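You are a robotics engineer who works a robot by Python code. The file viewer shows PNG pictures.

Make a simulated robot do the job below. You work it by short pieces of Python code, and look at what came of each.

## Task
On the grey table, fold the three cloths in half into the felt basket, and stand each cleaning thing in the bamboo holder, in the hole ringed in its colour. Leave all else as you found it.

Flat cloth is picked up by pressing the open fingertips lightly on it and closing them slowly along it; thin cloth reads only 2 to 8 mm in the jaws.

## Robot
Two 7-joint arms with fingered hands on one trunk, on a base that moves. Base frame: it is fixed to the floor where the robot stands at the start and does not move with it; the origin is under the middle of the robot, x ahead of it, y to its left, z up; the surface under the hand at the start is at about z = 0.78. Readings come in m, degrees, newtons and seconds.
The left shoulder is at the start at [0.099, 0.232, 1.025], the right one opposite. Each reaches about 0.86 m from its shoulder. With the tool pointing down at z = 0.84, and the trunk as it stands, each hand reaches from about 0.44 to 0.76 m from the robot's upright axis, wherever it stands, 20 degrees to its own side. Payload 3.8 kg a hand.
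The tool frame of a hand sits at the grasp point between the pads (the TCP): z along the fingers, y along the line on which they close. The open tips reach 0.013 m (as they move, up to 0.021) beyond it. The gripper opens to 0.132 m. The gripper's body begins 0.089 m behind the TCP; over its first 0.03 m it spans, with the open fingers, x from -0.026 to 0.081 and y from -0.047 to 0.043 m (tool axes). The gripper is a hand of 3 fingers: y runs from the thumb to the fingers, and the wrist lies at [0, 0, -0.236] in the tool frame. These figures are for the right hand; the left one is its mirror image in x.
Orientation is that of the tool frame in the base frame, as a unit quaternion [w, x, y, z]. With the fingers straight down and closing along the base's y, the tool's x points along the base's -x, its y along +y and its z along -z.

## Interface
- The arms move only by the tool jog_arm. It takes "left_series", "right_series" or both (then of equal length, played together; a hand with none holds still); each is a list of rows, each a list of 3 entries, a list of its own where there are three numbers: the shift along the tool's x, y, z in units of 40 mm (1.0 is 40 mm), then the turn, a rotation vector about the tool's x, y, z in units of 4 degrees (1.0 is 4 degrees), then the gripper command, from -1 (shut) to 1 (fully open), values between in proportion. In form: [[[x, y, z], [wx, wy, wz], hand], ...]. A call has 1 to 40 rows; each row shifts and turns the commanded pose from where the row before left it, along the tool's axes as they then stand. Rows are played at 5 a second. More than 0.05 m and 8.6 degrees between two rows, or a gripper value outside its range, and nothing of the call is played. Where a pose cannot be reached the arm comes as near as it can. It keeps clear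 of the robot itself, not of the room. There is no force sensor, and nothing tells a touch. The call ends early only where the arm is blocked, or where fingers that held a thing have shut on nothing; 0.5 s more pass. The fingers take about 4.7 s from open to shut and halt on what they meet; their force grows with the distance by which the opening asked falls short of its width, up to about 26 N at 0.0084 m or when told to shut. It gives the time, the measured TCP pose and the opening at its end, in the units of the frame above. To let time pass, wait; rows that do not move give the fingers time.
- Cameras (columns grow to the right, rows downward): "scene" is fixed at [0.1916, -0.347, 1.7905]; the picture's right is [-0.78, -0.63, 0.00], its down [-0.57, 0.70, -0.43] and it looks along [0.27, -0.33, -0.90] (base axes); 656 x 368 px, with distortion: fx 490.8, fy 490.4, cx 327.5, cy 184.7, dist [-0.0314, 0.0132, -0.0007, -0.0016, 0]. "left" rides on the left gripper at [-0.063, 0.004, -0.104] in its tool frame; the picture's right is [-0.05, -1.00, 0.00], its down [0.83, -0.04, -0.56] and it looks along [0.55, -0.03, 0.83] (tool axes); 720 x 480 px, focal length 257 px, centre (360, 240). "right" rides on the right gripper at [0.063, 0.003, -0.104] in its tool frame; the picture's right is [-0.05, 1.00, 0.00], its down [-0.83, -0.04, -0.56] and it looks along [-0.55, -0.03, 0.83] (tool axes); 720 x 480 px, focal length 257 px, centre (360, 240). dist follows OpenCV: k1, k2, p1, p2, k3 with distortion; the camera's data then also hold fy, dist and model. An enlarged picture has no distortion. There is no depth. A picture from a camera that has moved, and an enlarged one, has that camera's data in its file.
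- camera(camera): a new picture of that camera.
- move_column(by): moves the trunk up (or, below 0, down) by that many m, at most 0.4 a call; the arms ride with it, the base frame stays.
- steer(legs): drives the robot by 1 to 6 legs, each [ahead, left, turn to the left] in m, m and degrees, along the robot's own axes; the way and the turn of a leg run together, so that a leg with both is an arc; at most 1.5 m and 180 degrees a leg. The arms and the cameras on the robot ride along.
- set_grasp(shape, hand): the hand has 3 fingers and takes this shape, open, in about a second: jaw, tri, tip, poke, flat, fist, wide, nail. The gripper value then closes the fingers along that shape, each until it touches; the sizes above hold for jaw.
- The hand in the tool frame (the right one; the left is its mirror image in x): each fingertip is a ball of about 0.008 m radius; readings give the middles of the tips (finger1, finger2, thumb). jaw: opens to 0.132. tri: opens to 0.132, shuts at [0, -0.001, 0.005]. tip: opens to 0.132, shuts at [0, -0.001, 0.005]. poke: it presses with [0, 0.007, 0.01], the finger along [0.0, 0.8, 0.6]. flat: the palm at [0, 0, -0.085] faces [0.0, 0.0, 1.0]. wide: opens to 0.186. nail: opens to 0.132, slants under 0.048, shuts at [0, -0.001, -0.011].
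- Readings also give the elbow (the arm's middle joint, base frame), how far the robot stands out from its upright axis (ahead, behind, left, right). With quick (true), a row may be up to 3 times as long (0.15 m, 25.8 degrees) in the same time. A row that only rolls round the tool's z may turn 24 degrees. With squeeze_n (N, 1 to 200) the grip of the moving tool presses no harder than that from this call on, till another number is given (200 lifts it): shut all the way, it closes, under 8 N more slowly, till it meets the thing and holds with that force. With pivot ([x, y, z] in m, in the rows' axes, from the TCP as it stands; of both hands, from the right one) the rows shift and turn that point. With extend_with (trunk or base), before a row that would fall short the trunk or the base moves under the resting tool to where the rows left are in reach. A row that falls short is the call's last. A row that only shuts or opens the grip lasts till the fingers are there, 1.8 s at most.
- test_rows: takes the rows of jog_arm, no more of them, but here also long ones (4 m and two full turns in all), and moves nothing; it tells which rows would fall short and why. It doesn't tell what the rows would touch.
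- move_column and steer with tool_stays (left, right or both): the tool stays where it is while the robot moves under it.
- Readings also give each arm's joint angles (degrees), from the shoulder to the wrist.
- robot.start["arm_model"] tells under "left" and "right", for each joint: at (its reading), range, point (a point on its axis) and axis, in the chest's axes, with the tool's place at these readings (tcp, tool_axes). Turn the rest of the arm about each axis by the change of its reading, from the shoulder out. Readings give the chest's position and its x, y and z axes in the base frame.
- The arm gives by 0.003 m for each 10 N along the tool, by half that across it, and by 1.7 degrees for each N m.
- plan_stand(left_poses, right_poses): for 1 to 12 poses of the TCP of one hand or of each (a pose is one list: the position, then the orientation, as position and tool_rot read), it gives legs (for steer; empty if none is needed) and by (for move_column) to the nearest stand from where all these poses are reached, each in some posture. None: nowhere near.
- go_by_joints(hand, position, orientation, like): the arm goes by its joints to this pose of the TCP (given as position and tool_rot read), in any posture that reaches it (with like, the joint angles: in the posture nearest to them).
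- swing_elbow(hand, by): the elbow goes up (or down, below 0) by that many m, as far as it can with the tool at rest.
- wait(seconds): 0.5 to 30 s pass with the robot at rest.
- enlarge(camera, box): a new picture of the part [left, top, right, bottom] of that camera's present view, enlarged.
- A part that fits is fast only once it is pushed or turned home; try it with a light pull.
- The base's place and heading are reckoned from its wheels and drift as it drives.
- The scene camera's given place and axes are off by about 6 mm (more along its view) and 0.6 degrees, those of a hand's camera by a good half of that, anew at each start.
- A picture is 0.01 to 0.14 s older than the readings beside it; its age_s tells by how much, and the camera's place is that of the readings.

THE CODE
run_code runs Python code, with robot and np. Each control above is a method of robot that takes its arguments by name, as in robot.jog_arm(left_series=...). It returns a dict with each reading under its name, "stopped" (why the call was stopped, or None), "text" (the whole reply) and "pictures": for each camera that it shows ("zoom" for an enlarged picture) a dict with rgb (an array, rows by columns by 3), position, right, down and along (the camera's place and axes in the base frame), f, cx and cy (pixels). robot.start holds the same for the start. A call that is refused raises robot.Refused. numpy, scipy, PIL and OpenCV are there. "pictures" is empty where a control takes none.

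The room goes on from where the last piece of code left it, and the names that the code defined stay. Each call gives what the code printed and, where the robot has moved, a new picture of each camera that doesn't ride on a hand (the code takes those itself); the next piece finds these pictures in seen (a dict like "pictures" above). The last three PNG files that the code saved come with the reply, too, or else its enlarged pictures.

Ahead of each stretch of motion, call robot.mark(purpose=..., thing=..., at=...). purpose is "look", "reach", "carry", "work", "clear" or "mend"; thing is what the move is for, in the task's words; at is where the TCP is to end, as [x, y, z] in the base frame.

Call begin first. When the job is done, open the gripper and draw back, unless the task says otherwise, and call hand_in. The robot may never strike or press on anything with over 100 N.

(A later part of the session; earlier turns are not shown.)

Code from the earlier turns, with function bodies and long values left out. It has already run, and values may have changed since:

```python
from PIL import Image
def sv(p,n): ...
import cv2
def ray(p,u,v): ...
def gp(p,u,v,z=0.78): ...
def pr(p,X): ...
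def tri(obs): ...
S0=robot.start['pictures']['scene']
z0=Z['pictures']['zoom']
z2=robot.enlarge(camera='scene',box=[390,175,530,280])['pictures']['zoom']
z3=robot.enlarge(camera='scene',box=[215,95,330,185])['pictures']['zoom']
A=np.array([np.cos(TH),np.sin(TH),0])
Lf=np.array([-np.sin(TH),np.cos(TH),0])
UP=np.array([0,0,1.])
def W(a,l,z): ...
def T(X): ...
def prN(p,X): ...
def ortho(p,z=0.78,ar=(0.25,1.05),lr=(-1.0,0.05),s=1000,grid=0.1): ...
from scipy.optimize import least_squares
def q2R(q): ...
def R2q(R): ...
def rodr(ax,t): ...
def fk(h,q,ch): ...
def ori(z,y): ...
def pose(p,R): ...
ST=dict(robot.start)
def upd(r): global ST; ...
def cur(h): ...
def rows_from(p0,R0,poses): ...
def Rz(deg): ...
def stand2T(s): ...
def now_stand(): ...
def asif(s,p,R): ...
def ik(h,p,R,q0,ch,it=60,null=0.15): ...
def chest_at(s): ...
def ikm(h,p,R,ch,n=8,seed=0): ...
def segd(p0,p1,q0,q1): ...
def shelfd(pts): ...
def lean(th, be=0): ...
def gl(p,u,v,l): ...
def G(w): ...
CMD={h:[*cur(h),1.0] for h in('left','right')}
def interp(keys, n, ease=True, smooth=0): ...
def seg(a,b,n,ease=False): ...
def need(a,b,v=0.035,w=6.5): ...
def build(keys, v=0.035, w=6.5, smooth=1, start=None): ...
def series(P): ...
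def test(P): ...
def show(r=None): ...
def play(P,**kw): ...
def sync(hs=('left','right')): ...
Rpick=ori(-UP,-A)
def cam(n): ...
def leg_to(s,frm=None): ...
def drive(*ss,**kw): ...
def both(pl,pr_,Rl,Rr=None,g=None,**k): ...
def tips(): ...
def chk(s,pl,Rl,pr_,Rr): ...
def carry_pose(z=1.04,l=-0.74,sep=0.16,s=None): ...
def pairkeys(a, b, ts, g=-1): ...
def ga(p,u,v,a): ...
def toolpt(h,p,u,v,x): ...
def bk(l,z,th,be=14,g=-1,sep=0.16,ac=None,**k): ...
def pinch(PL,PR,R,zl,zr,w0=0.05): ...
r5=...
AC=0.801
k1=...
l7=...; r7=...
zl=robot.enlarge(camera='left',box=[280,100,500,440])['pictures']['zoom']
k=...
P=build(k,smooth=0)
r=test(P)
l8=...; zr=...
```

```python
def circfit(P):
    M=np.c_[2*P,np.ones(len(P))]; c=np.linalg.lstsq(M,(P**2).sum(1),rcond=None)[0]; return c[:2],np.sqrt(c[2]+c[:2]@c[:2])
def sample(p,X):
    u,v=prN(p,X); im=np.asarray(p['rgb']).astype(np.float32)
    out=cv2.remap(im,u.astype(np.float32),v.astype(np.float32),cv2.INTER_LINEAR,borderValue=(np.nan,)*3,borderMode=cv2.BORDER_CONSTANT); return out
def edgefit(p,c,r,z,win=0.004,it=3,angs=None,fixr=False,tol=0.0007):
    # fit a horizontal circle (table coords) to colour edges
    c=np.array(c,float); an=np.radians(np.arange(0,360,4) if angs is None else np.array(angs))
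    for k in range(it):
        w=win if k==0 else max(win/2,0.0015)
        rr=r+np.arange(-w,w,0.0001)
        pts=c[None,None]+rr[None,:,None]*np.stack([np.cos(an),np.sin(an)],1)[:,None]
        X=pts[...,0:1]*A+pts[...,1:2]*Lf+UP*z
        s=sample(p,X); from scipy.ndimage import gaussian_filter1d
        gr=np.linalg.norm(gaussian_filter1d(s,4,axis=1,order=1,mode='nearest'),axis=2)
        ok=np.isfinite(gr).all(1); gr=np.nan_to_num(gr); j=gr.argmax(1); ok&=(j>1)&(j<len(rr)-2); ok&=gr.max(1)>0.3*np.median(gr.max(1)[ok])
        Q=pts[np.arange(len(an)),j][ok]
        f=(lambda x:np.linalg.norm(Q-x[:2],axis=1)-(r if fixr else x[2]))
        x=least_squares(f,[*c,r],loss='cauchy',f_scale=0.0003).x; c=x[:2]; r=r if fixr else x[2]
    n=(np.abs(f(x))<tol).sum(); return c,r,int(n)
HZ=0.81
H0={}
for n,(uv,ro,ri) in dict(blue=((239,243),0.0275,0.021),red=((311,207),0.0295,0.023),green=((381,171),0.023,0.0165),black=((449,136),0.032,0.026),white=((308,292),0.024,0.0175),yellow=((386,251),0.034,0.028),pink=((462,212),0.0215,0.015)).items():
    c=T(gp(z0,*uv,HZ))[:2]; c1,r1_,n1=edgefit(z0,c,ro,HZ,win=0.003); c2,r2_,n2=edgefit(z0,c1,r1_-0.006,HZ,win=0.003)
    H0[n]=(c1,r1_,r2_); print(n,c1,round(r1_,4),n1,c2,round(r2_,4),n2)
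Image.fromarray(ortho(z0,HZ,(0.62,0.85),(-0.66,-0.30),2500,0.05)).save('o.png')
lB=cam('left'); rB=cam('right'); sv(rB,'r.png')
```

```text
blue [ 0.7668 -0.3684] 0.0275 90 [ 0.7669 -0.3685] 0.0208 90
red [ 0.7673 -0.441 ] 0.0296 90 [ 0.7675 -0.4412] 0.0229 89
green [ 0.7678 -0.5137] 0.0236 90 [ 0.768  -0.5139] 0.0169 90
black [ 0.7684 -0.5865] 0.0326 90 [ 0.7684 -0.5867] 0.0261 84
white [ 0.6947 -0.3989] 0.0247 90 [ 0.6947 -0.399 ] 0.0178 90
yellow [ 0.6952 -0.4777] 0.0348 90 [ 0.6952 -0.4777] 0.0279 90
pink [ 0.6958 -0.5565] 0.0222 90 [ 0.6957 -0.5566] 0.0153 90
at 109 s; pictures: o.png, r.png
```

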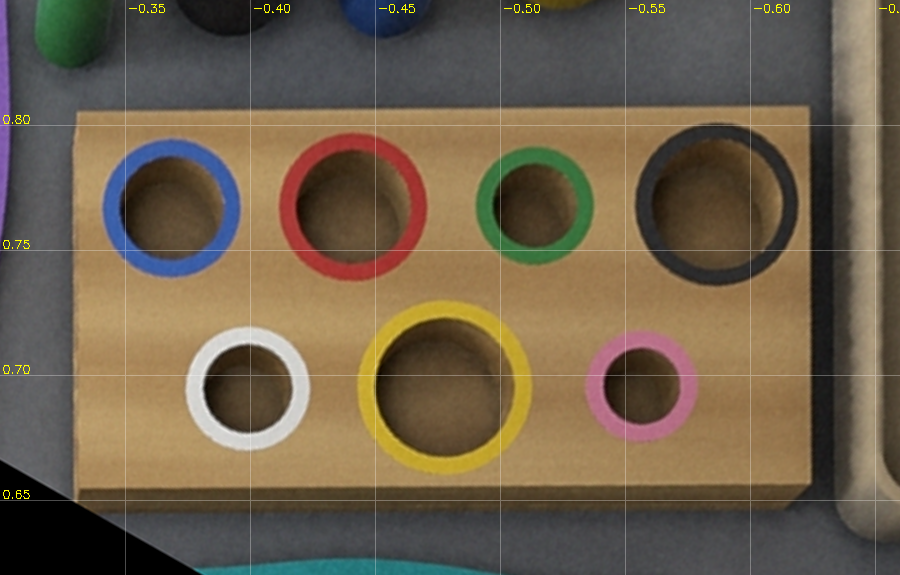

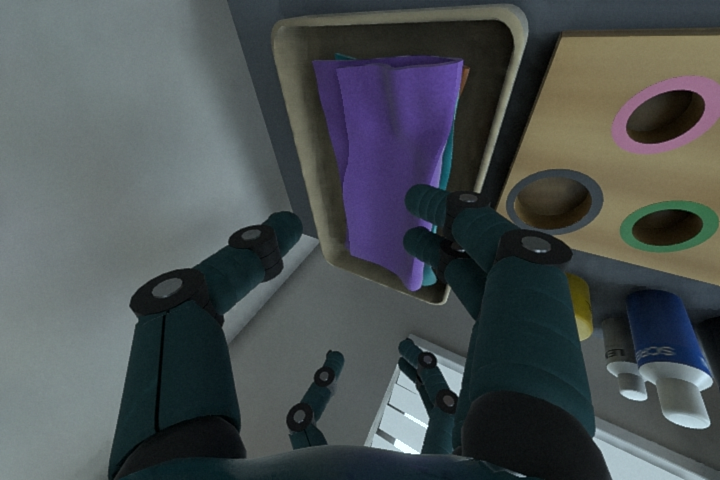

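```python
def stand_fit(p,bot,top):
    b=gp(p,*bot,0.78); o,d=ray(p,*top); t=((b-o)[:2]@d[:2])/(d[:2]@d[:2]); X=o+d*t; return T(b)[:2],X[2]-0.78,np.linalg.norm((X-b)[:2])
for n,(p,b,t) in dict(green=(z3,(188,310),(161,236)),black=(z3,(277,228),(258,155)),blue=(z3,(381,188),(364,90)),yellow=(z3,(478,113),(473,66)),white=(z3,(340,127),(328,55)),red=(z2,(166,122),(196,50)),pink=(z2,(405,280),(439,243))).items(): print(n,stand_fit(p,b,t))
for n,(p,uv,r) in dict(green=(z3,(188,310),0.014),black=(z3,(277,228),0.023),blue=(z3,(381,188),0.018),yellow=(z3,(478,113),0.025),red=(z2,(166,122),0.018),pink=(z2,(405,280),0.012)).items():
    c=T(gp(p,*uv))[:2]; d=T(p['position'])[:2]-c; a0=np.degrees(np.arctan2(d[1],d[0]))
    print(n,edgefit(p,c,r,0.781,win=0.004,angs=np.arange(a0-85,a0+85,4)))
lt=Image.fromarray(np.asarray(l8['rgb']).astype(np.uint8))
zq=robot.enlarge(camera='right',box=[560,260,720,450])['pictures']['zoom']; sv(zq,'r.png')
```

```text
green (array([ 0.8565, -0.3309]), np.float64(0.0847002177354933), np.float64(0.00023665430673039606))
black (array([ 0.8791, -0.3974]), np.float64(0.07936881556940245), np.float64(0.0003333562333443507))
blue (array([ 0.8732, -0.4611]), np.float64(0.10207089378181755), np.float64(0.001097969618234283))
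yellow (array([ 0.8903, -0.5341]), np.float64(0.048910961754169646), np.float64(0.0011381789409732744))
white (array([ 0.9217, -0.4593]), np.float64(0.07371397923096712), np.float64(0.0004529471595610789))
red (array([ 0.5723, -0.6296]), np.float64(0.10797442417486491), np.float64(0.00013151304880881502))
pink (array([ 0.4147, -0.6976]), np.float64(0.06908041251259822), np.float64(0.00046369932758123274))
green (array([ 0.8531, -0.3309]), np.float64(0.015264652389644907), 38)
black (array([ 0.8826, -0.4011]), np.float64(0.027486224575900452), 23)
blue (array([ 0.8695, -0.4595]), np.float64(0.019102847593793562), 41)
yellow (array([ 0.8885, -0.5319]), np.float64(0.02616669382820679), 43)
red (array([ 0.5713, -0.6288]), np.float64(0.021179885119848835), 43)
pink (array([ 0.4147, -0.6961]), np.float64(0.013603037742480131), 43)
at 109 s; pictures: r.png
```

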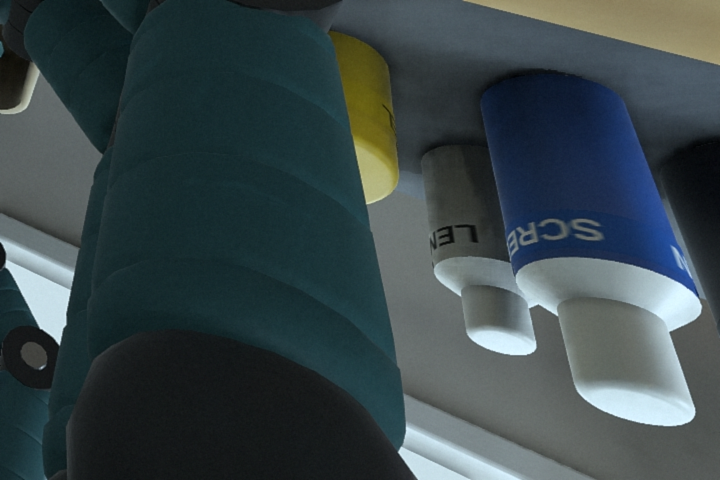

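```python
def rings(p,off=(0.004,0.008),z=HZ,names=None,win=0.006,pr_=True):
    out={}
    for n,(c,ro,ri) in H0.items():
        if names and n not in names: continue
        u,v=pr(p,W(*(c+off),z))
        if not(10<u<p['rgb'].shape[1]-10 and 10<v<p['rgb'].shape[0]-10): continue
        try:
            # coarse search on both ring edges
            best=None; an=np.radians(np.arange(0,360,6)); cs=np.stack([np.cos(an),np.sin(an)],1)
            d=np.arange(-win,win+1e-6,0.001); D=np.stack(np.meshgrid(d,d),-1).reshape(-1,2)
            def smp(r): 
                q=(c+off+D)[:,None]+r*cs[None]; return sample(p,q[...,0:1]*A+q[...,1:2]*Lf+UP*z)
            sc=np.nan_to_num(np.minimum(np.linalg.norm(smp(ro-0.001)-smp(ro+0.001),axis=2),40)+np.minimum(np.linalg.norm(smp(ri+0.001)-smp(ri-0.001),axis=2),40)).sum(1)
            c0=c+off+D[sc.argmax()]
            c1,r1_,n1=edgefit(p,c0,ro,z,win=0.002); c2,r2_,n2=edgefit(p,c0,ri,z,win=0.002)
            if pr_: print('  ',n,'off',((c1+c2)/2-c).round(4),'ro %.4f/%.4f ri %.4f/%.4f'%(r1_,ro,r2_,ri),n1,n2)
            out[n]=(c1,c2,n1,n2)
        except Exception as ex: print(n,'fail')
    return out
print('left');_=rings(lB); print('right');_=rings(rB)
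print('wall corner',T(gp(l8,318,72,0.06)),T(gp(l8,318,77,0.0)))
print('sill',tri([(S0,311,19),(r5,200,31)]),T(tri([(S0,311,22),(r5,200,31)])[0]))
```

```text
left
   green off [0.0091 0.0047] ro 0.0228/0.0236 ri 0.0170/0.0169 52 55
   black off [0.0095 0.0058] ro 0.0322/0.0326 ri 0.0267/0.0261 51 54
   yellow off [0.0053 0.0049] ro 0.0352/0.0348 ri 0.0281/0.0279 27 27
   pink off [0.0024 0.0038] ro 0.0217/0.0222 ri 0.0149/0.0153 60 60
right
   green off [0.0073 0.0061] ro 0.0234/0.0236 ri 0.0167/0.0169 81 90
   black off [0.0086 0.007 ] ro 0.0325/0.0326 ri 0.0260/0.0261 78 74
   pink off [0.0084 0.0059] ro 0.0219/0.0222 ri 0.0152/0.0153 75 90
wall corner [ 1.1676 -1.0204  0.06  ] [ 1.1661 -1.0448  0.    ]
sill (array([ 0.8408, -1.0684,  0.7956]), [0.0057, 0.0057]) [ 1.161  -0.6823  0.7997]
at 109 s; pictures: none, as the robot has not moved
```

```python
OFF=np.array([0.008,0.006])
TH0=dict(green=((0.853,-0.331),0.015,0.085),black=((0.878,-0.3975),0.024,0.08),blue=((0.8695,-0.4595),0.019,0.105),yellow=((0.8885,-0.532),0.026,0.05),white=((0.920,-0.459),0.016,0.075),red=((0.5713,-0.6288),0.021,0.108),pink=((0.4147,-0.696),0.0135,0.07))
def RV(yaw): return Rz(yaw)@Rpick   # yaw 0: thumb to +a, camera on +l side; yaw -90: thumb to -l
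Rpark=lean(15,35); ppark=W(0.69,-0.86,1.08)
x,y,hd=ST['robot x, y, heading']; sn=(*T([x,y,0])[:2],hd+21.3)
c=np.array(TH0['green'][0])+OFF
chk(sn,W(*c,0.91),RV(0),ppark,Rpark)
for n in H0: chk(sn,W(*(H0[n][0]+OFF),0.89),RV(0),ppark,Rpark)
g=G(0.05)
keys=[dict(left=(W(0.868,-0.42,0.955),RV(-20),g),right=(W(0.697,-0.82,1.06),lean(18,30),g)),dict(left=(W(*c,0.91),RV(0),g),right=(ppark,Rpark,g),n=4)]
P=build(keys,v=0.04,w=7.5,smooth=2); r=test(P)
```

```text
err 0.000 0.000 [121.  96. -79.  84. -77.  98.  58.] [140.  42. -70.  51. -94.  78.  85.] arms 0.561 shelf 0.074 elb [ 0.28 -0.79  1.15]
err 0.000 0.000 [118.  98. -74. 105. -75.  94.  76.] [140.  42. -70.  51. -94.  78.  85.] arms 0.498 shelf 0.074 elb [ 0.28 -0.79  1.15]
err 0.000 0.000 [125.  86. -82.  97. -75.  93.  80.] [140.  42. -70.  51. -94.  78.  85.] arms 0.429 shelf 0.074 elb [ 0.28 -0.79  1.15]
err 0.000 0.000 [129.  74. -86.  86. -75.  92.  81.] [140.  42. -70.  51. -94.  78.  85.] arms 0.360 shelf 0.074 elb [ 0.28 -0.79  1.15]
err 0.000 0.000 [131.  60. -89.  70. -74.  92.  79.] [140.  42. -70.  51. -94.  78.  85.] arms 0.292 shelf 0.074 elb [ 0.28 -0.79  1.15]
err 0.000 0.000 [121.  96. -74. 117. -73.  93.  91.] [140.  42. -70.  51. -94.  78.  85.] arms 0.452 shelf 0.074 elb [ 0.28 -0.79  1.15]
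err 0.000 0.000 [128.  82. -82. 107. -73.  92.  95.] [140.  42. -70.  51. -94.  78.  85.] arms 0.375 shelf 0.074 elb [ 0.28 -0.79  1.15]
err 0.000 0.000 [131.  68. -86.  93. -73.  91.  94.] [140.  42. -70.  51. -94.  78.  85.] arms 0.299 shelf 0.074 elb [ 0.28 -0.79  1.15]
14 rows: ['every row is in reach']
at 109 s; pictures: scene
```

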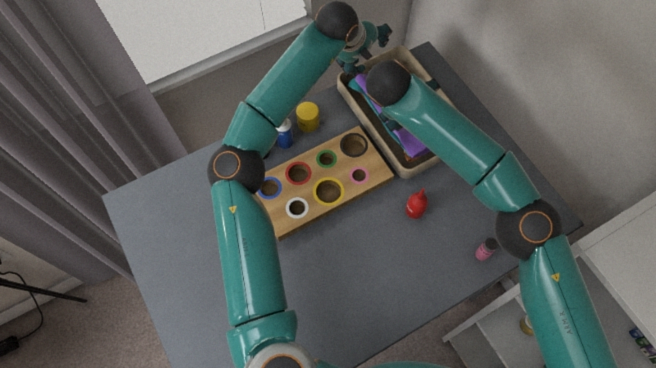

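```python
Rpark=lean(14,38); ppark=W(0.705,-0.83,1.135)
chk(sn,W(*c,0.91),RV(0),ppark,Rpark)
keys=[dict(left=(W(0.868,-0.42,0.955),RV(-20),g),right=(W(0.71,-0.80,1.10),lean(18,32),g)),dict(left=(W(*c,0.91),RV(0),g),right=(ppark,Rpark,g),n=4)]
P=build(keys,v=0.04,w=7.5,smooth=2); r=test(P)
if 'every row is in reach' in r['text']:
    robot.mark(purpose='reach',thing='green swabs tube',at=list(W(*c,0.91)))
    play(P); tips()
    lg=cam('left'); sv(lg,'l.png'); _=rings(lg,OFF)
```

```text
err 0.000 0.000 [121.  96. -79.  84. -77.  98.  58.] [145.  36. -68.  41. -94.  80.  83.] arms 0.529 shelf 0.097 elb [ 0.3  -0.75  1.17]
14 rows: ['every row is in reach']
left T [ 0.8623 -0.3244  0.9091] dev [ 0.0013  0.0006 -0.0009] ang 0.3 w 0.0493 q [115  96 -71  84 -78  99  58] elb [ 0.683 -0.091  1.091]
right T [ 0.7049 -0.8297  1.1349] dev [-0.0001  0.0003 -0.0001] ang 0.3 w 0.0495 q [145  37 -67  42 -94  80  83] elb [ 0.299 -0.755  1.17 ]
t 112.7 stand [ 0.1613 -0.3223] -41.400000000000006 chest [ 0.2021 -0.3575  1.0121] stopped None
left [[-0.0124, 0.0334, 0.005], [0.0119, 0.0331, 0.0052], [-0.0004, -0.0344, 0.0039]]
right [[0.0125, 0.0333, 0.0047], [-0.0115, 0.0329, 0.0048], [0.0008, -0.0337, 0.0041]]
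   blue off [0.0126 0.0046] ro 0.0268/0.0275 ri 0.0208/0.0208 48 59
   red off [0.0127 0.0069] ro 0.0283/0.0296 ri 0.0239/0.0229 45 49
   green off [0.0138 0.008 ] ro 0.0230/0.0236 ri 0.0164/0.0169 90 87
   black off [0.0144 0.0094] ro 0.0319/0.0326 ri 0.0257/0.0261 90 78
   white off [0.0152 0.0045] ro 0.0250/0.0247 ri 0.0168/0.0178 48 49
   yellow off [0.0123 0.0026] ro 0.0352/0.0348 ri 0.0283/0.0279 60 59
   pink off [0.0107 0.0052] ro 0.0228/0.0222 ri 0.0152/0.0153 58 52
at 113 s; pictures: scene, l.png
```

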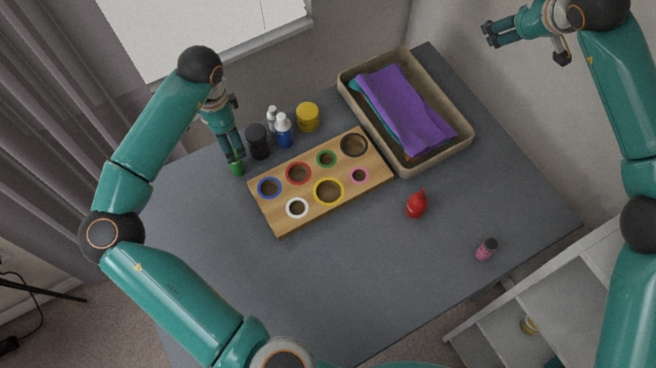

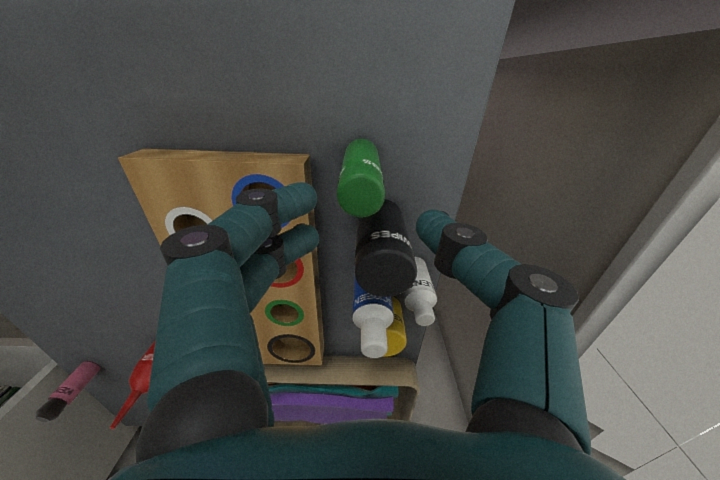

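```python
def zoom(box,camn='left'): return robot.enlarge(camera=camn,box=[int(b) for b in box])['pictures']['zoom']
def draw(p,circs=(),balls=(),name='z.png'):
    im=np.ascontiguousarray(np.asarray(p['rgb']).astype(np.uint8)).copy()
    for c,r,z in circs:
        for t in np.radians(np.arange(0,360,6)):
            u,v=pr(p,W(c[0]+r*np.cos(t),c[1]+r*np.sin(t),z)); cv2.circle(im,(int(round(u)),int(round(v))),1,(255,0,255),-1)
    for X,r in balls:
        d=X-p['position']; D=np.linalg.norm(d); d/=D; e1=np.cross(d,UP+0.1*A); e1/=np.linalg.norm(e1); e2=np.cross(d,e1)
        for t in np.radians(np.arange(0,360,10)):
            u,v=pr(p,X-d*r*r/D+r*np.sqrt(1-r*r/D/D)*(e1*np.cos(t)+e2*np.sin(t))); cv2.circle(im,(int(round(u)),int(round(v))),1,(255,255,0),-1)
    Image.fromarray(im).save(name)
def tipsW(h='left'):
    p,R=cur(h); return [p+R@np.array(t) for t in ST[h+'_fingertips']]
zg=zoom([260,125,480,275])
ct,rt,n=edgefit(zg,T(gp(lg,361,191,0.864))[:2],0.015,0.864,win=0.003); print('top',ct,rt,n)
cb,rb,n=edgefit(zg,ct,0.015,0.779,win=0.004,angs=np.arange(20,160,4),fixr=True); print('bot',cb,rb,n)
draw(zg,[(ct,rt,0.864),(cb,0.015,0.779)],[(t,0.008) for t in tipsW()])
_=rings(lg,OFF,z=0.806,names=['green','black','blue','yellow'])
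```

```text
top [ 0.8629 -0.3277] 0.014867515002442743 73
bot [ 0.8633 -0.3269] 0.015 35
   blue off [0.0109 0.0031] ro 0.0273/0.0275 ri 0.0201/0.0208 48 64
   green off [0.0123 0.0031] ro 0.0234/0.0236 ri 0.0168/0.0169 90 89
   black off [0.0128 0.0031] ro 0.0325/0.0326 ri 0.0261/0.0261 89 77
   yellow off [0.0109 0.0056] ro 0.0350/0.0348 ri 0.0277/0.0279 56 57
at 113 s; pictures: z.png
```

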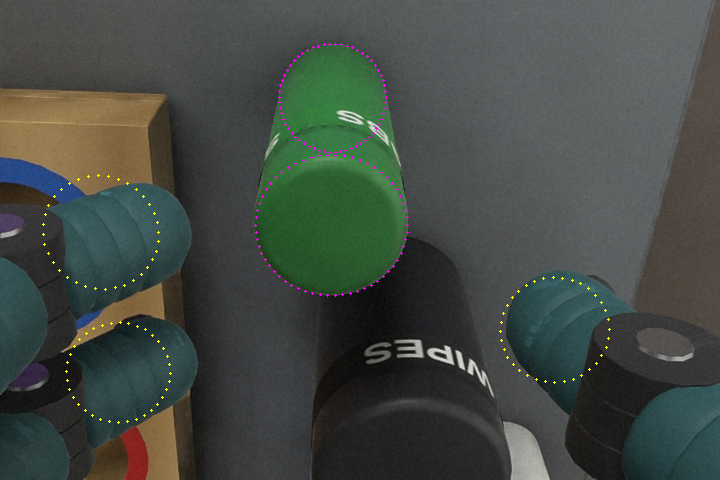

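```python
def fixc(p):
    p=dict(p); p['position']=np.array(p['position'])-0.0027*np.array(p['right']); return p
def lcam(): return fixc(cam('left'))
def lzoom(box): return fixc(zoom(box))
def L(p,R,g,**k): return dict(left=(p,R,g),**k)
def sh():
    p,R=cur('left'); print('TCP',T(p),'dev',T(p-CMD['left'][0]),'w',ST['left_width'],'q',np.round(ST['left_joint angles']).astype(int),'t',ST['t'],ST['stopped']); print('  tips',ST['left_fingertips'])
def go(keys,smooth=1,v=0.04,w=7.5,**kw):
    P=build(keys,smooth=smooth,v=v,w=w); r=robot.test_rows(**series(P))
    if 'every row is in reach' not in r['text']: print(r['text']); raise Exception('reach')
    r=upd(robot.jog_arm(**series(P),**kw))
    for h in P: CMD[h]=list(P[h][-1])
    if r['stopped']: print(r['text']); sync()
    sh(); return r
def grab(c,z,R,g,name,sq=10,n=4):
    robot.mark(purpose='reach',thing=name,at=list(W(*c,z)))
    return go([L(W(*c,z+0.018),R,g,n=n-1),L(W(*c,z),R,g,n=2),L(W(*c,z),R,-1,n=1)],smooth=0,squeeze_n=sq)
cg=np.array([0.860,-0.3275])
grab(cg,0.851,RV(0),g,'green swabs tube')
lg2=lcam(); sv(lg2,'l.png')
```

```text
TCP [ 0.8612 -0.3271  0.8502] dev [ 0.0012  0.0004 -0.0008] w 0.0223 q [108  96 -73  88 -78  90  59] t 116.1 None
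  tips [[-0.012, 0.0191, 0.0063], [0.012, 0.0182, 0.0046], [0.0004, -0.0204, 0.0044]]
at 116 s; pictures: scene, l.png
```

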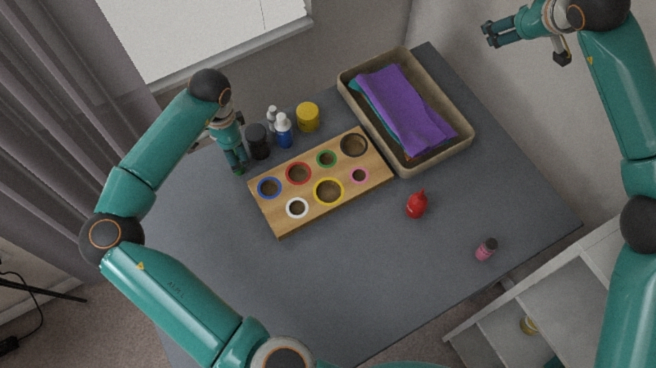

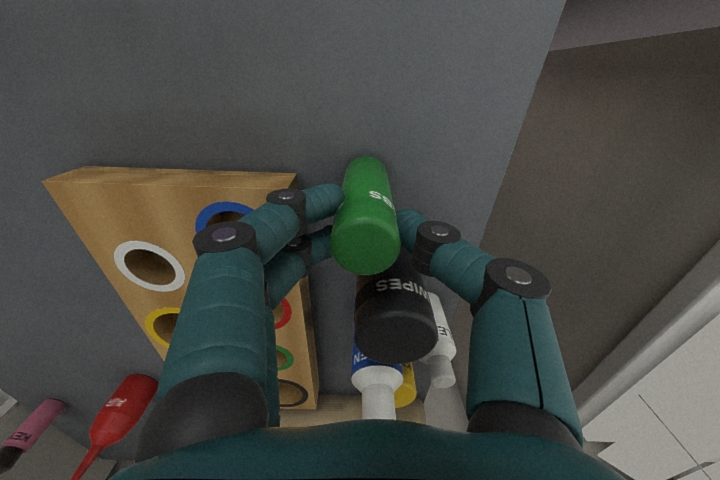

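```python
HZ=0.807; OFF=np.array([0.0092,0.0045])
zg=lzoom([290,140,450,290])
cb,rb,n=edgefit(zg,T(cur('left')[0])[:2],0.015,0.779,win=0.004,angs=np.arange(20,160,4),fixr=True); print('bot',cb,rb,n)
ct,rt,n=edgefit(zg,T(cur('left')[0])[:2],0.015,0.863,win=0.004); print('top',ct,rt,n)
_=rings(lg2,OFF,z=HZ,names=['white'])
hg=H0['green'][0]+OFF; R=RV(0)
robot.mark(purpose='carry',thing='green swabs tube',at=list(W(*hg,0.858)))
go([L(W(0.855,-0.328,0.895),R,-1,n=3),L(W(0.80,-0.35,0.905),R,-1,n=2),L(W(0.78,-0.47,0.903),R,-1,n=4),L(W(*hg,0.891),R,-1,n=3)])
lh=lcam(); sv(lh,'l.png')
def hover(name,rb,zb,box=(270,90,460,250),yaw=0,hz=None):
    hz=hz or HZ
    z=lzoom(box); tc=T(cur('left')[0])[:2]
    cb,_,n=edgefit(z,tc,rb,zb,win=0.003,angs=np.arange(15,166,3)+yaw,fixr=True)
    c,ro,ri=H0[name]; o=rings(z,tc-c,z=hz,names=[name],win=0.005)[name]
    ch=(o[0]*o[2]+o[1]*o[3])/(o[2]+o[3])
    print('tcp',tc,'foot',cb,n,'hole',ch,'outer',o[0],'inner',o[1],'shift',ch-cb)
    draw(z,[(cb,rb,zb),(o[0],ro,hz),(o[1],ri,hz)]); return ch-cb,z
d,zh=hover('green',0.015,0.779+0.891-0.8502)
```

```text
bot [ 0.8624 -0.3278] 0.015 35
top [ 0.8609 -0.3284] 0.015374105334180535 75
   white off [0.0103 0.0035] ro 0.0243/0.0247 ri 0.0174/0.0178 90 90
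TCP [ 0.778  -0.5086  0.8909] dev [ 0.001   0.0006 -0.0001] w 0.0218 q [121  72 -73  84 -80  98  82] t 119.0 None
  tips [[-0.0119, 0.0182, 0.0045], [0.0117, 0.0173, 0.0047], [0.0004, -0.0204, 0.0044]]
   green off [0.008 0.004] ro 0.0234/0.0236 ri 0.0171/0.0169 69 50
tcp [ 0.778  -0.5086] foot [ 0.7788 -0.5094] 51 hole [ 0.7758 -0.5096] outer [ 0.7758 -0.5095] inner [ 0.7759 -0.5099] shift [-0.0029 -0.0002]
at 119 s; pictures: scene, l.png, z.png
```

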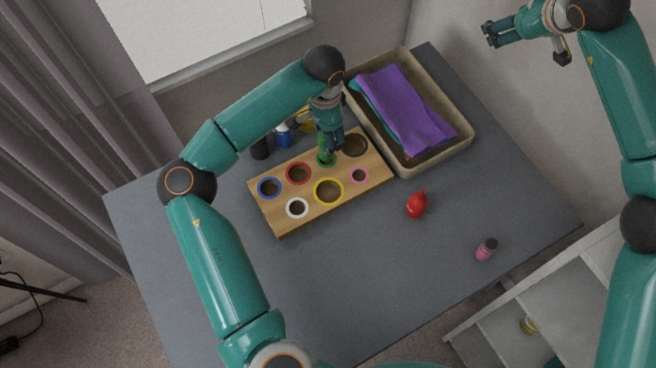

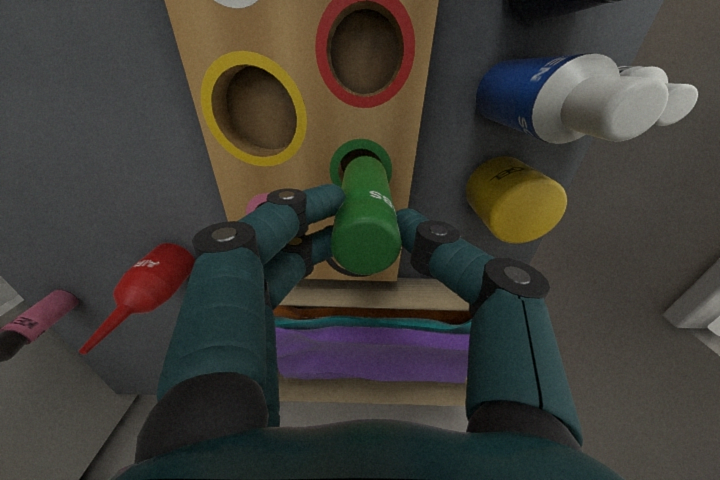

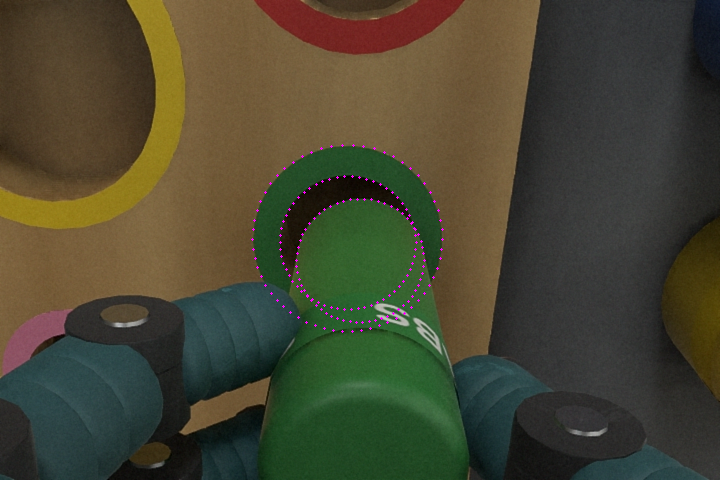

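```python
def insert(name,d,zgrip,thing,depth=0.0235):
    p,R,g=CMD['left']; c=T(p)[:2]+d; z_rim=zgrip+0.028
    robot.mark(purpose='carry',thing=thing,at=list(W(*c,z_rim-depth)))
    go([L(W(*c,z_rim+0.005),R,-1,n=2),L(W(*c,z_rim-0.005),R,-1,n=2)],smooth=0)
    dev=T(cur('left')[0]-CMD['left'][0])
    if dev[2]>0.0018: print('touches at the rim'); return False
    go([L(W(*c,z_rim-depth),R,-1,n=3)],smooth=0); return True
insert('green',d,0.8502,'green swabs tube')
zh=lzoom((270,90,460,290)); sv(zh,'z.png')
```

```text
TCP [ 0.7754 -0.509   0.8726] dev [ 0.0013  0.0004 -0.0006] w 0.0218 q [119  72 -74  86 -80  96  83] t 120.1 None
  tips [[-0.0119, 0.0182, 0.0045], [0.0117, 0.0173, 0.0047], [0.0004, -0.0204, 0.0044]]
TCP [ 0.7745 -0.5093  0.858 ] dev [0.0004 0.0001 0.0033] w 0.0225 q [118  73 -74  87 -81  94  83] t 121.0 None
  tips [[-0.0119, 0.0182, 0.0045], [0.0117, 0.0173, 0.0047], [0.0004, -0.0204, 0.0044]]
at 121 s; pictures: scene, z.png
```

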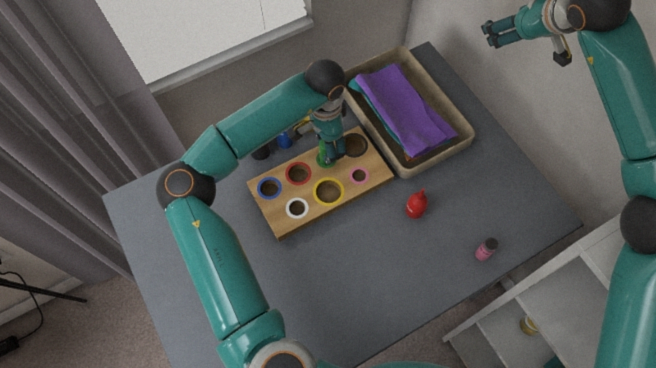

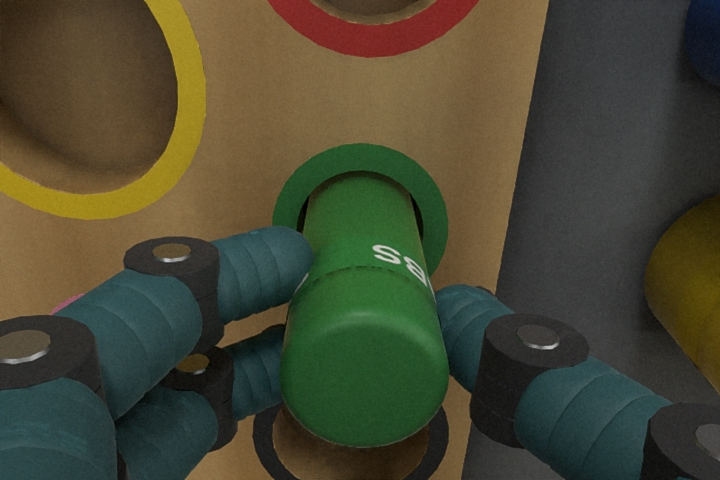

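```python
lgc=fixc(lg)
for p,uv in((lgc,(386,270)),(lg2,(394,333))):
    print(edgefit(p,T(gp(p,*uv,0.857))[:2],0.0245,0.857,win=0.004,angs=np.arange(170,371,4)))
def release(w,zup,thing,nxt):
    p,R,g=CMD['left']; pm=cur('left')[0].copy(); p=p.copy(); p[2]=pm[2]
    robot.mark(purpose='clear',thing=thing,at=list(np.r_[p[:2],zup]))
    return [L(p,R,G(w),n=1),L(p+UP*0.012,R,G(w),n=1),L(np.r_[p[:2],zup],R,G(nxt),n=3)]
cb_=np.array([0.886,-0.3935]); g=G(0.068)
keys=release(0.042,0.915,'green swabs tube',0.05)
go(keys,smooth=0)
robot.mark(purpose='reach',thing='black wipes can',at=list(W(*cb_,0.895)))
go([L(W(0.86,-0.415,0.918),RV(0),g,n=4),L(W(*cb_,0.895),RV(0),g,n=3)])
lk=lcam(); sv(lk,'l.png')
def locate(r,h,yaw=0,box=(270,110,470,300),rt=None,zt=0.779):
    z=lzoom(box); tc=T(cur('left')[0])[:2]
    cb,_,n=edgefit(z,tc,r,zt,win=0.006,angs=np.arange(20,161,3)+yaw,fixr=True)
    ct,r2,m=edgefit(z,cb,rt or r,zt+h,win=0.004)
    print('foot',cb,n,'top',ct,r2,m); draw(z,[(cb,r,zt),(ct,r2,zt+h)],[(t,0.008) for t in tipsW()]); return cb,ct
cb,ct=locate(0.024,0.078)
```

```text
(array([ 0.8838, -0.3978]), np.float64(0.02473244740842627), 40)
(array([ 0.8844, -0.4002]), np.float64(0.025710539578357415), 31)
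TCP [ 0.7751 -0.5085  0.9152] dev [0.001  0.0009 0.0002] w 0.049 q [123  72 -72  84 -79 101  82] t 122.5 None
  tips [[-0.012, 0.0327, 0.006], [0.0118, 0.0316, 0.0049], [0.0003, -0.0345, 0.004]]
TCP [ 0.8873 -0.3931  0.8938] dev [ 0.0013  0.0004 -0.0012] w 0.067 q [117  83 -73  71 -81  99  57] t 124.3 None
  tips [[-0.0117, 0.0412, 0.0051], [0.0119, 0.0407, 0.0052], [0.0013, -0.0425, 0.0045]]
foot [ 0.8823 -0.3916] 34 top [ 0.882  -0.3923] 0.027042542925997982 32
at 124 s; pictures: scene, l.png, z.png
```

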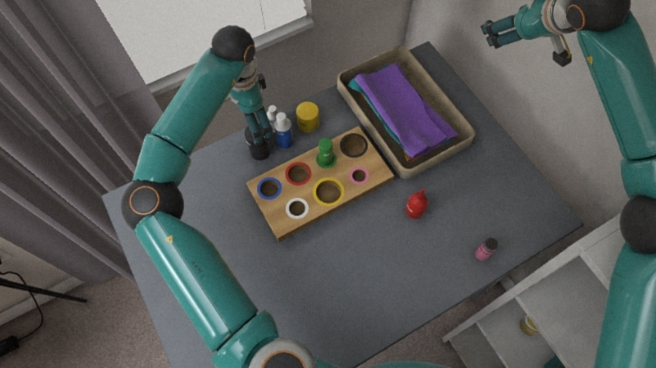

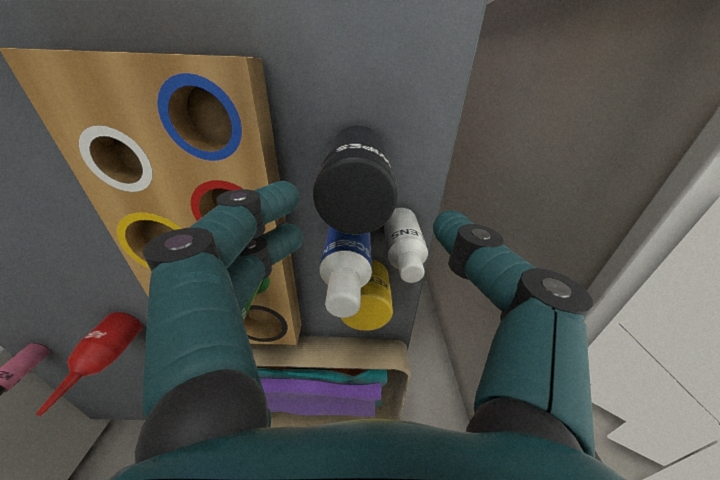

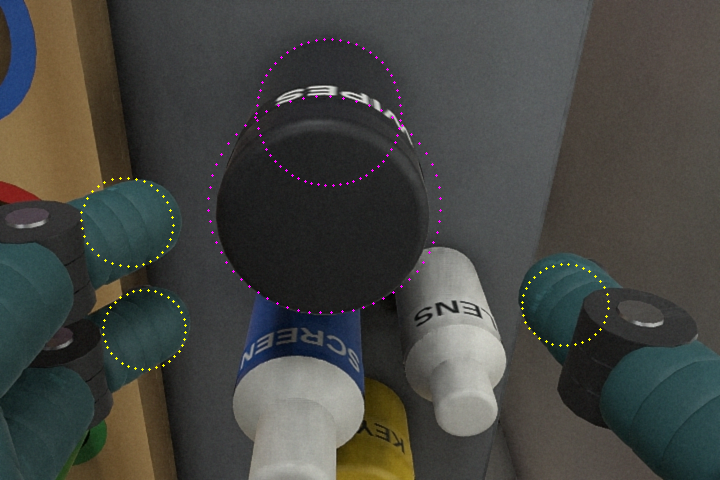

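```python
OFF=np.array([0.008,0.0042])
ck=np.array([0.8812,-0.3933]); R=RV(0)
grab(ck,0.843,R,g,'black wipes can')
zg_=cur('left')[0][2]
assert ST['left_width']>0.035
hk=H0['black'][0]+OFF-np.array([0.0015,0])
robot.mark(purpose='carry',thing='black wipes can',at=list(W(*hk,zg_+0.008)))
go([L(W(0.879,-0.392,zg_+0.045),R,-1,n=3),L(W(0.83,-0.40,zg_+0.108),R,-1,n=3),L(W(0.785,-0.50,zg_+0.118),R,-1,n=3),L(W(hk[0],hk[1]-0.003,zg_+0.108),R,-1,n=3),L(W(*hk,zg_+0.04),R,-1,n=4)])
lh=lcam(); sv(lh,'l.png')
d,zh=hover('black',0.024,0.779+cur('left')[0][2]-zg_,box=(260,80,470,260))
```

```text
TCP [ 0.8829 -0.3927  0.842 ] dev [ 0.0017  0.0006 -0.001 ] w 0.0401 q [111  84 -73  76 -81  92  59] t 127.4 None
  tips [[-0.0114, 0.0302, 0.0048], [0.012, 0.0274, 0.0048], [0.0001, -0.0293, 0.0042]]
TCP [ 0.7762 -0.5814  0.8819] dev [ 0.0013  0.0009 -0.0001] w 0.0401 q [123  59 -74  70 -82  97  81] t 131.1 None
  tips [[-0.0114, 0.0302, 0.0048], [0.012, 0.0274, 0.0048], [0.0001, -0.0293, 0.0042]]
   black off [0.0074 0.0053] ro 0.0326/0.0326 ri 0.0259/0.0261 56 49
tcp [ 0.7762 -0.5814] foot [ 0.7761 -0.5804] 51 hole [ 0.7758 -0.5812] outer [ 0.7758 -0.5813] inner [ 0.7758 -0.5812] shift [-0.0003 -0.0008]
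at 131 s; pictures: scene, l.png, z.png
```

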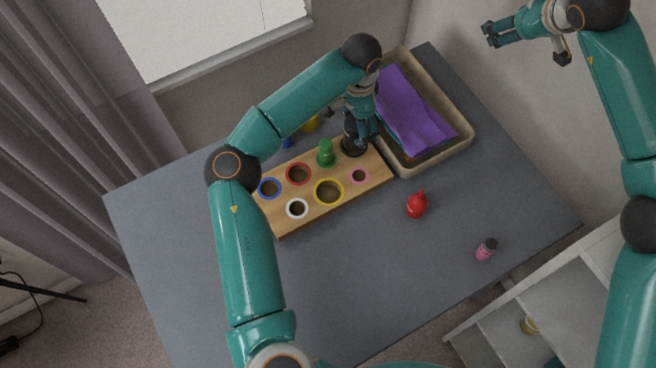

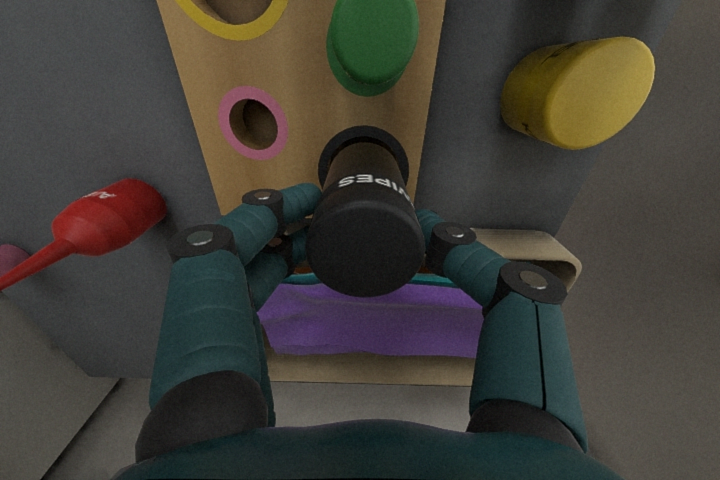

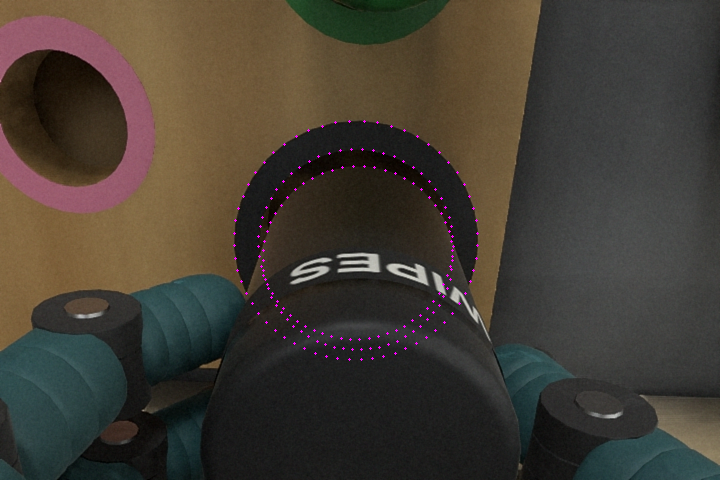

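```python
ok=insert('black',d,zg_,'black wipes can',depth=0.021)
if ok:
    cy=np.array([0.894,-0.527]); g=G(0.074)
    go(release(0.06,0.905,'black wipes can',0.07),smooth=0)
    robot.mark(purpose='reach',thing='yellow gel jar',at=list(W(*cy,0.865)))
    go([L(W(0.875,-0.545,0.905),RV(0),g,n=3),L(W(*cy,0.865),RV(0),g,n=3)])
    lk=lcam(); sv(lk,'l.png')
    cb,ct=locate(0.026,0.047)
```

```text
TCP [ 0.7756 -0.5826  0.8644] dev [ 0.001   0.0006 -0.0006] w 0.0401 q [121  59 -75  71 -83  96  81] t 132.3 None
  tips [[-0.0114, 0.0302, 0.0048], [0.012, 0.0274, 0.0048], [0.0001, -0.0293, 0.0042]]
TCP [ 0.7759 -0.5826  0.8503] dev [0.0014 0.0005 0.0013] w 0.0401 q [120  59 -75  72 -84  94  81] t 133.2 None
  tips [[-0.0114, 0.0302, 0.0048], [0.012, 0.0274, 0.0048], [0.0001, -0.0293, 0.0042]]
TCP [ 0.776  -0.5825  0.9052] dev [0.0014 0.0006 0.0002] w 0.0691 q [125  58 -74  68 -82 100  80] t 134.6 None
  tips [[-0.0116, 0.0431, 0.0046], [0.0118, 0.0416, 0.0047], [0.0, -0.0433, 0.0036]]
TCP [ 0.8954 -0.5267  0.8642] dev [ 0.0014  0.0003 -0.0008] w 0.0734 q [121  57 -75  43 -86  97  54] t 136.3 None
  tips [[-0.0123, 0.0453, 0.0043], [0.0122, 0.0437, 0.0048], [0.0002, -0.0454, 0.0044]]
foot [ 0.8962 -0.5257] 42 top [ 0.8961 -0.5282] 0.026685398798453542 76
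at 136 s; pictures: scene, l.png, z.png
```

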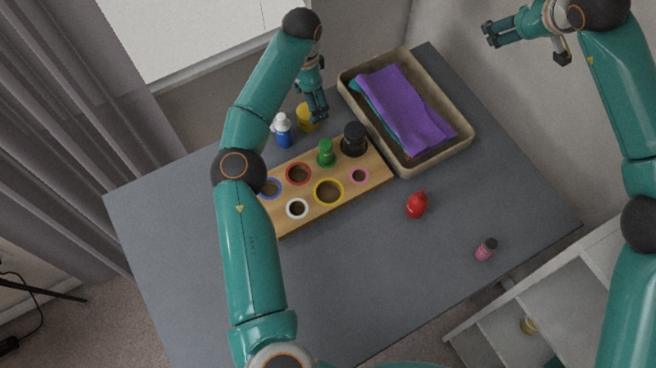

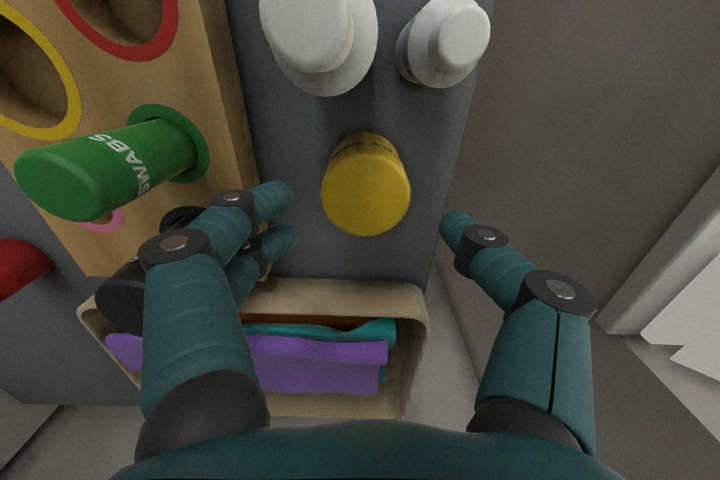

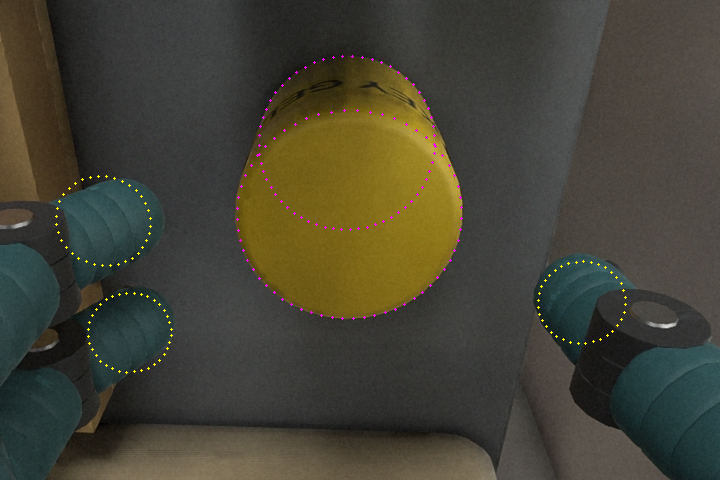

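```python
cy=np.array([0.8948,-0.5265]); R=RV(0)
grab(cy,0.823,R,g,'yellow gel jar')
zg_=cur('left')[0][2]
assert ST['left_width']>0.04
hy=H0['yellow'][0]+OFF-np.array([0.0015,0]); R2=RV(15)
robot.mark(purpose='carry',thing='yellow gel jar',at=list(W(*hy,zg_+0.008)))
go([L(W(0.892,-0.529,zg_+0.06),R,-1,n=3),L(W(0.85,-0.52,zg_+0.112),RV(3),-1,n=3),L(W(0.77,-0.49,zg_+0.118),RV(10),-1,n=3),L(W(hy[0]-0.001,hy[1],zg_+0.10),R2,-1,n=3),L(W(*hy,zg_+0.04),R2,-1,n=4)])
lh=lcam(); sv(lh,'l.png')
d,zh=hover('yellow',0.026,0.779+cur('left')[0][2]-zg_,box=(260,70,470,260),yaw=15)
```

```text
TCP [ 0.896  -0.5256  0.8227] dev [ 0.0012  0.0009 -0.0003] w 0.0454 q [116  58 -75  46 -86  93  56] t 139.6 None
  tips [[-0.0121, 0.0316, 0.0051], [0.0121, 0.0301, 0.0049], [0.0, -0.0304, 0.0048]]
TCP [ 0.7031 -0.4724  0.8619] dev [ 0.0014  0.0011 -0.0008] w 0.0455 q [119  81 -74 108 -78  92 111] t 143.3 None
  tips [[-0.0121, 0.0316, 0.0051], [0.0121, 0.0301, 0.0049], [0.0, -0.0304, 0.0048]]
   yellow off [0.0066 0.0044] ro 0.0343/0.0348 ri 0.0275/0.0279 52 42
tcp [ 0.7031 -0.4724] foot [ 0.7031 -0.4725] 50 hole [ 0.7018 -0.4733] outer [ 0.7019 -0.4734] inner [ 0.7017 -0.4733] shift [-0.0013 -0.0008]
at 143 s; pictures: scene, l.png, z.png
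```

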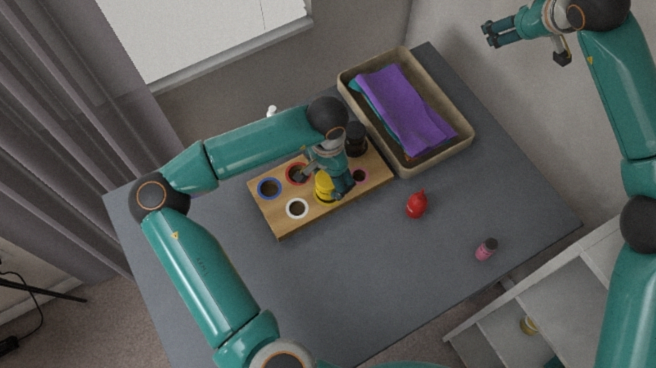

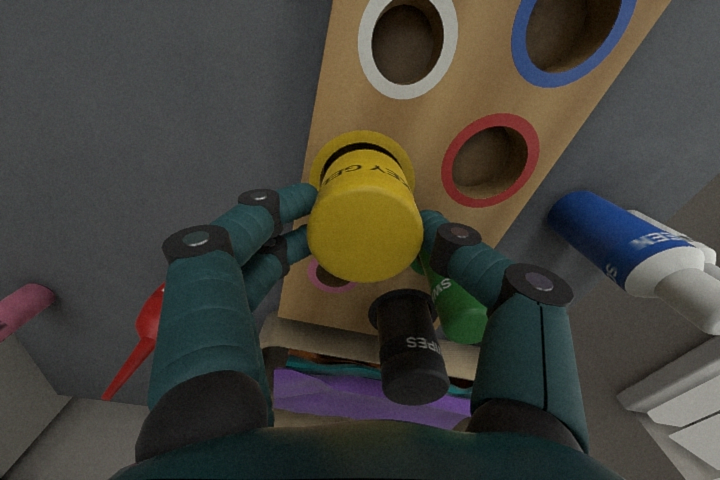

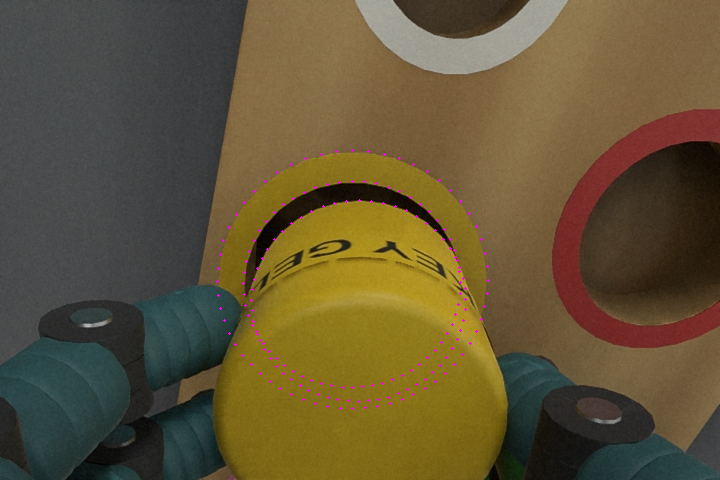

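```python
ok=insert('yellow',d,zg_,'yellow gel jar',depth=0.021)
if ok:
    cbl=np.array([0.875,-0.455]); g=G(0.058)
    go(release(0.064,0.90,'yellow gel jar',0.064),smooth=0)
    robot.mark(purpose='reach',thing='blue screen bottle',at=list(W(*cbl,0.905)))
    go([L(W(0.78,-0.458,0.925),RV(32),g,n=3),L(W(0.86,-0.455,0.922),RV(48),g,n=3),L(W(*cbl,0.905),RV(50),g,n=2)])
    lk=lcam(); sv(lk,'l.png')
    cb,ct=locate(0.019,0.072,yaw=50)
```

```text
TCP [ 0.7014 -0.4735  0.845 ] dev [ 0.0009  0.0008 -0.0007] w 0.0455 q [117  80 -74 109 -79  90 111] t 144.4 None
  tips [[-0.0121, 0.0316, 0.0051], [0.0121, 0.0301, 0.0049], [0.0, -0.0304, 0.0048]]
TCP [ 0.7018 -0.4734  0.8294] dev [ 0.0013  0.0009 -0.0003] w 0.0455 q [115  80 -75 109 -80  88 112] t 145.4 None
  tips [[-0.0121, 0.0316, 0.0051], [0.0121, 0.0301, 0.0049], [0.0, -0.0304, 0.0048]]
TCP [ 0.7025 -0.4736  0.8998] dev [ 0.002   0.0007 -0.0002] w 0.0635 q [122  80 -71 106 -75  97 111] t 147.8 None
  tips [[-0.0117, 0.0394, 0.0049], [0.0115, 0.0395, 0.0055], [0.0, -0.0411, 0.0038]]
TCP [ 0.877  -0.4539  0.904 ] dev [ 0.002   0.0011 -0.001 ] w 0.0578 q [122  74 -76  64 -81 100 110] t 149.9 None
  tips [[-0.0118, 0.0365, 0.0051], [0.0118, 0.0366, 0.0049], [-0.0004, -0.0377, 0.0044]]
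foot [ 0.8783 -0.4529] 41 top [ 0.8791 -0.4536] 0.01954694129850178 66
at 150 s; pictures: scene, l.png, z.png
```

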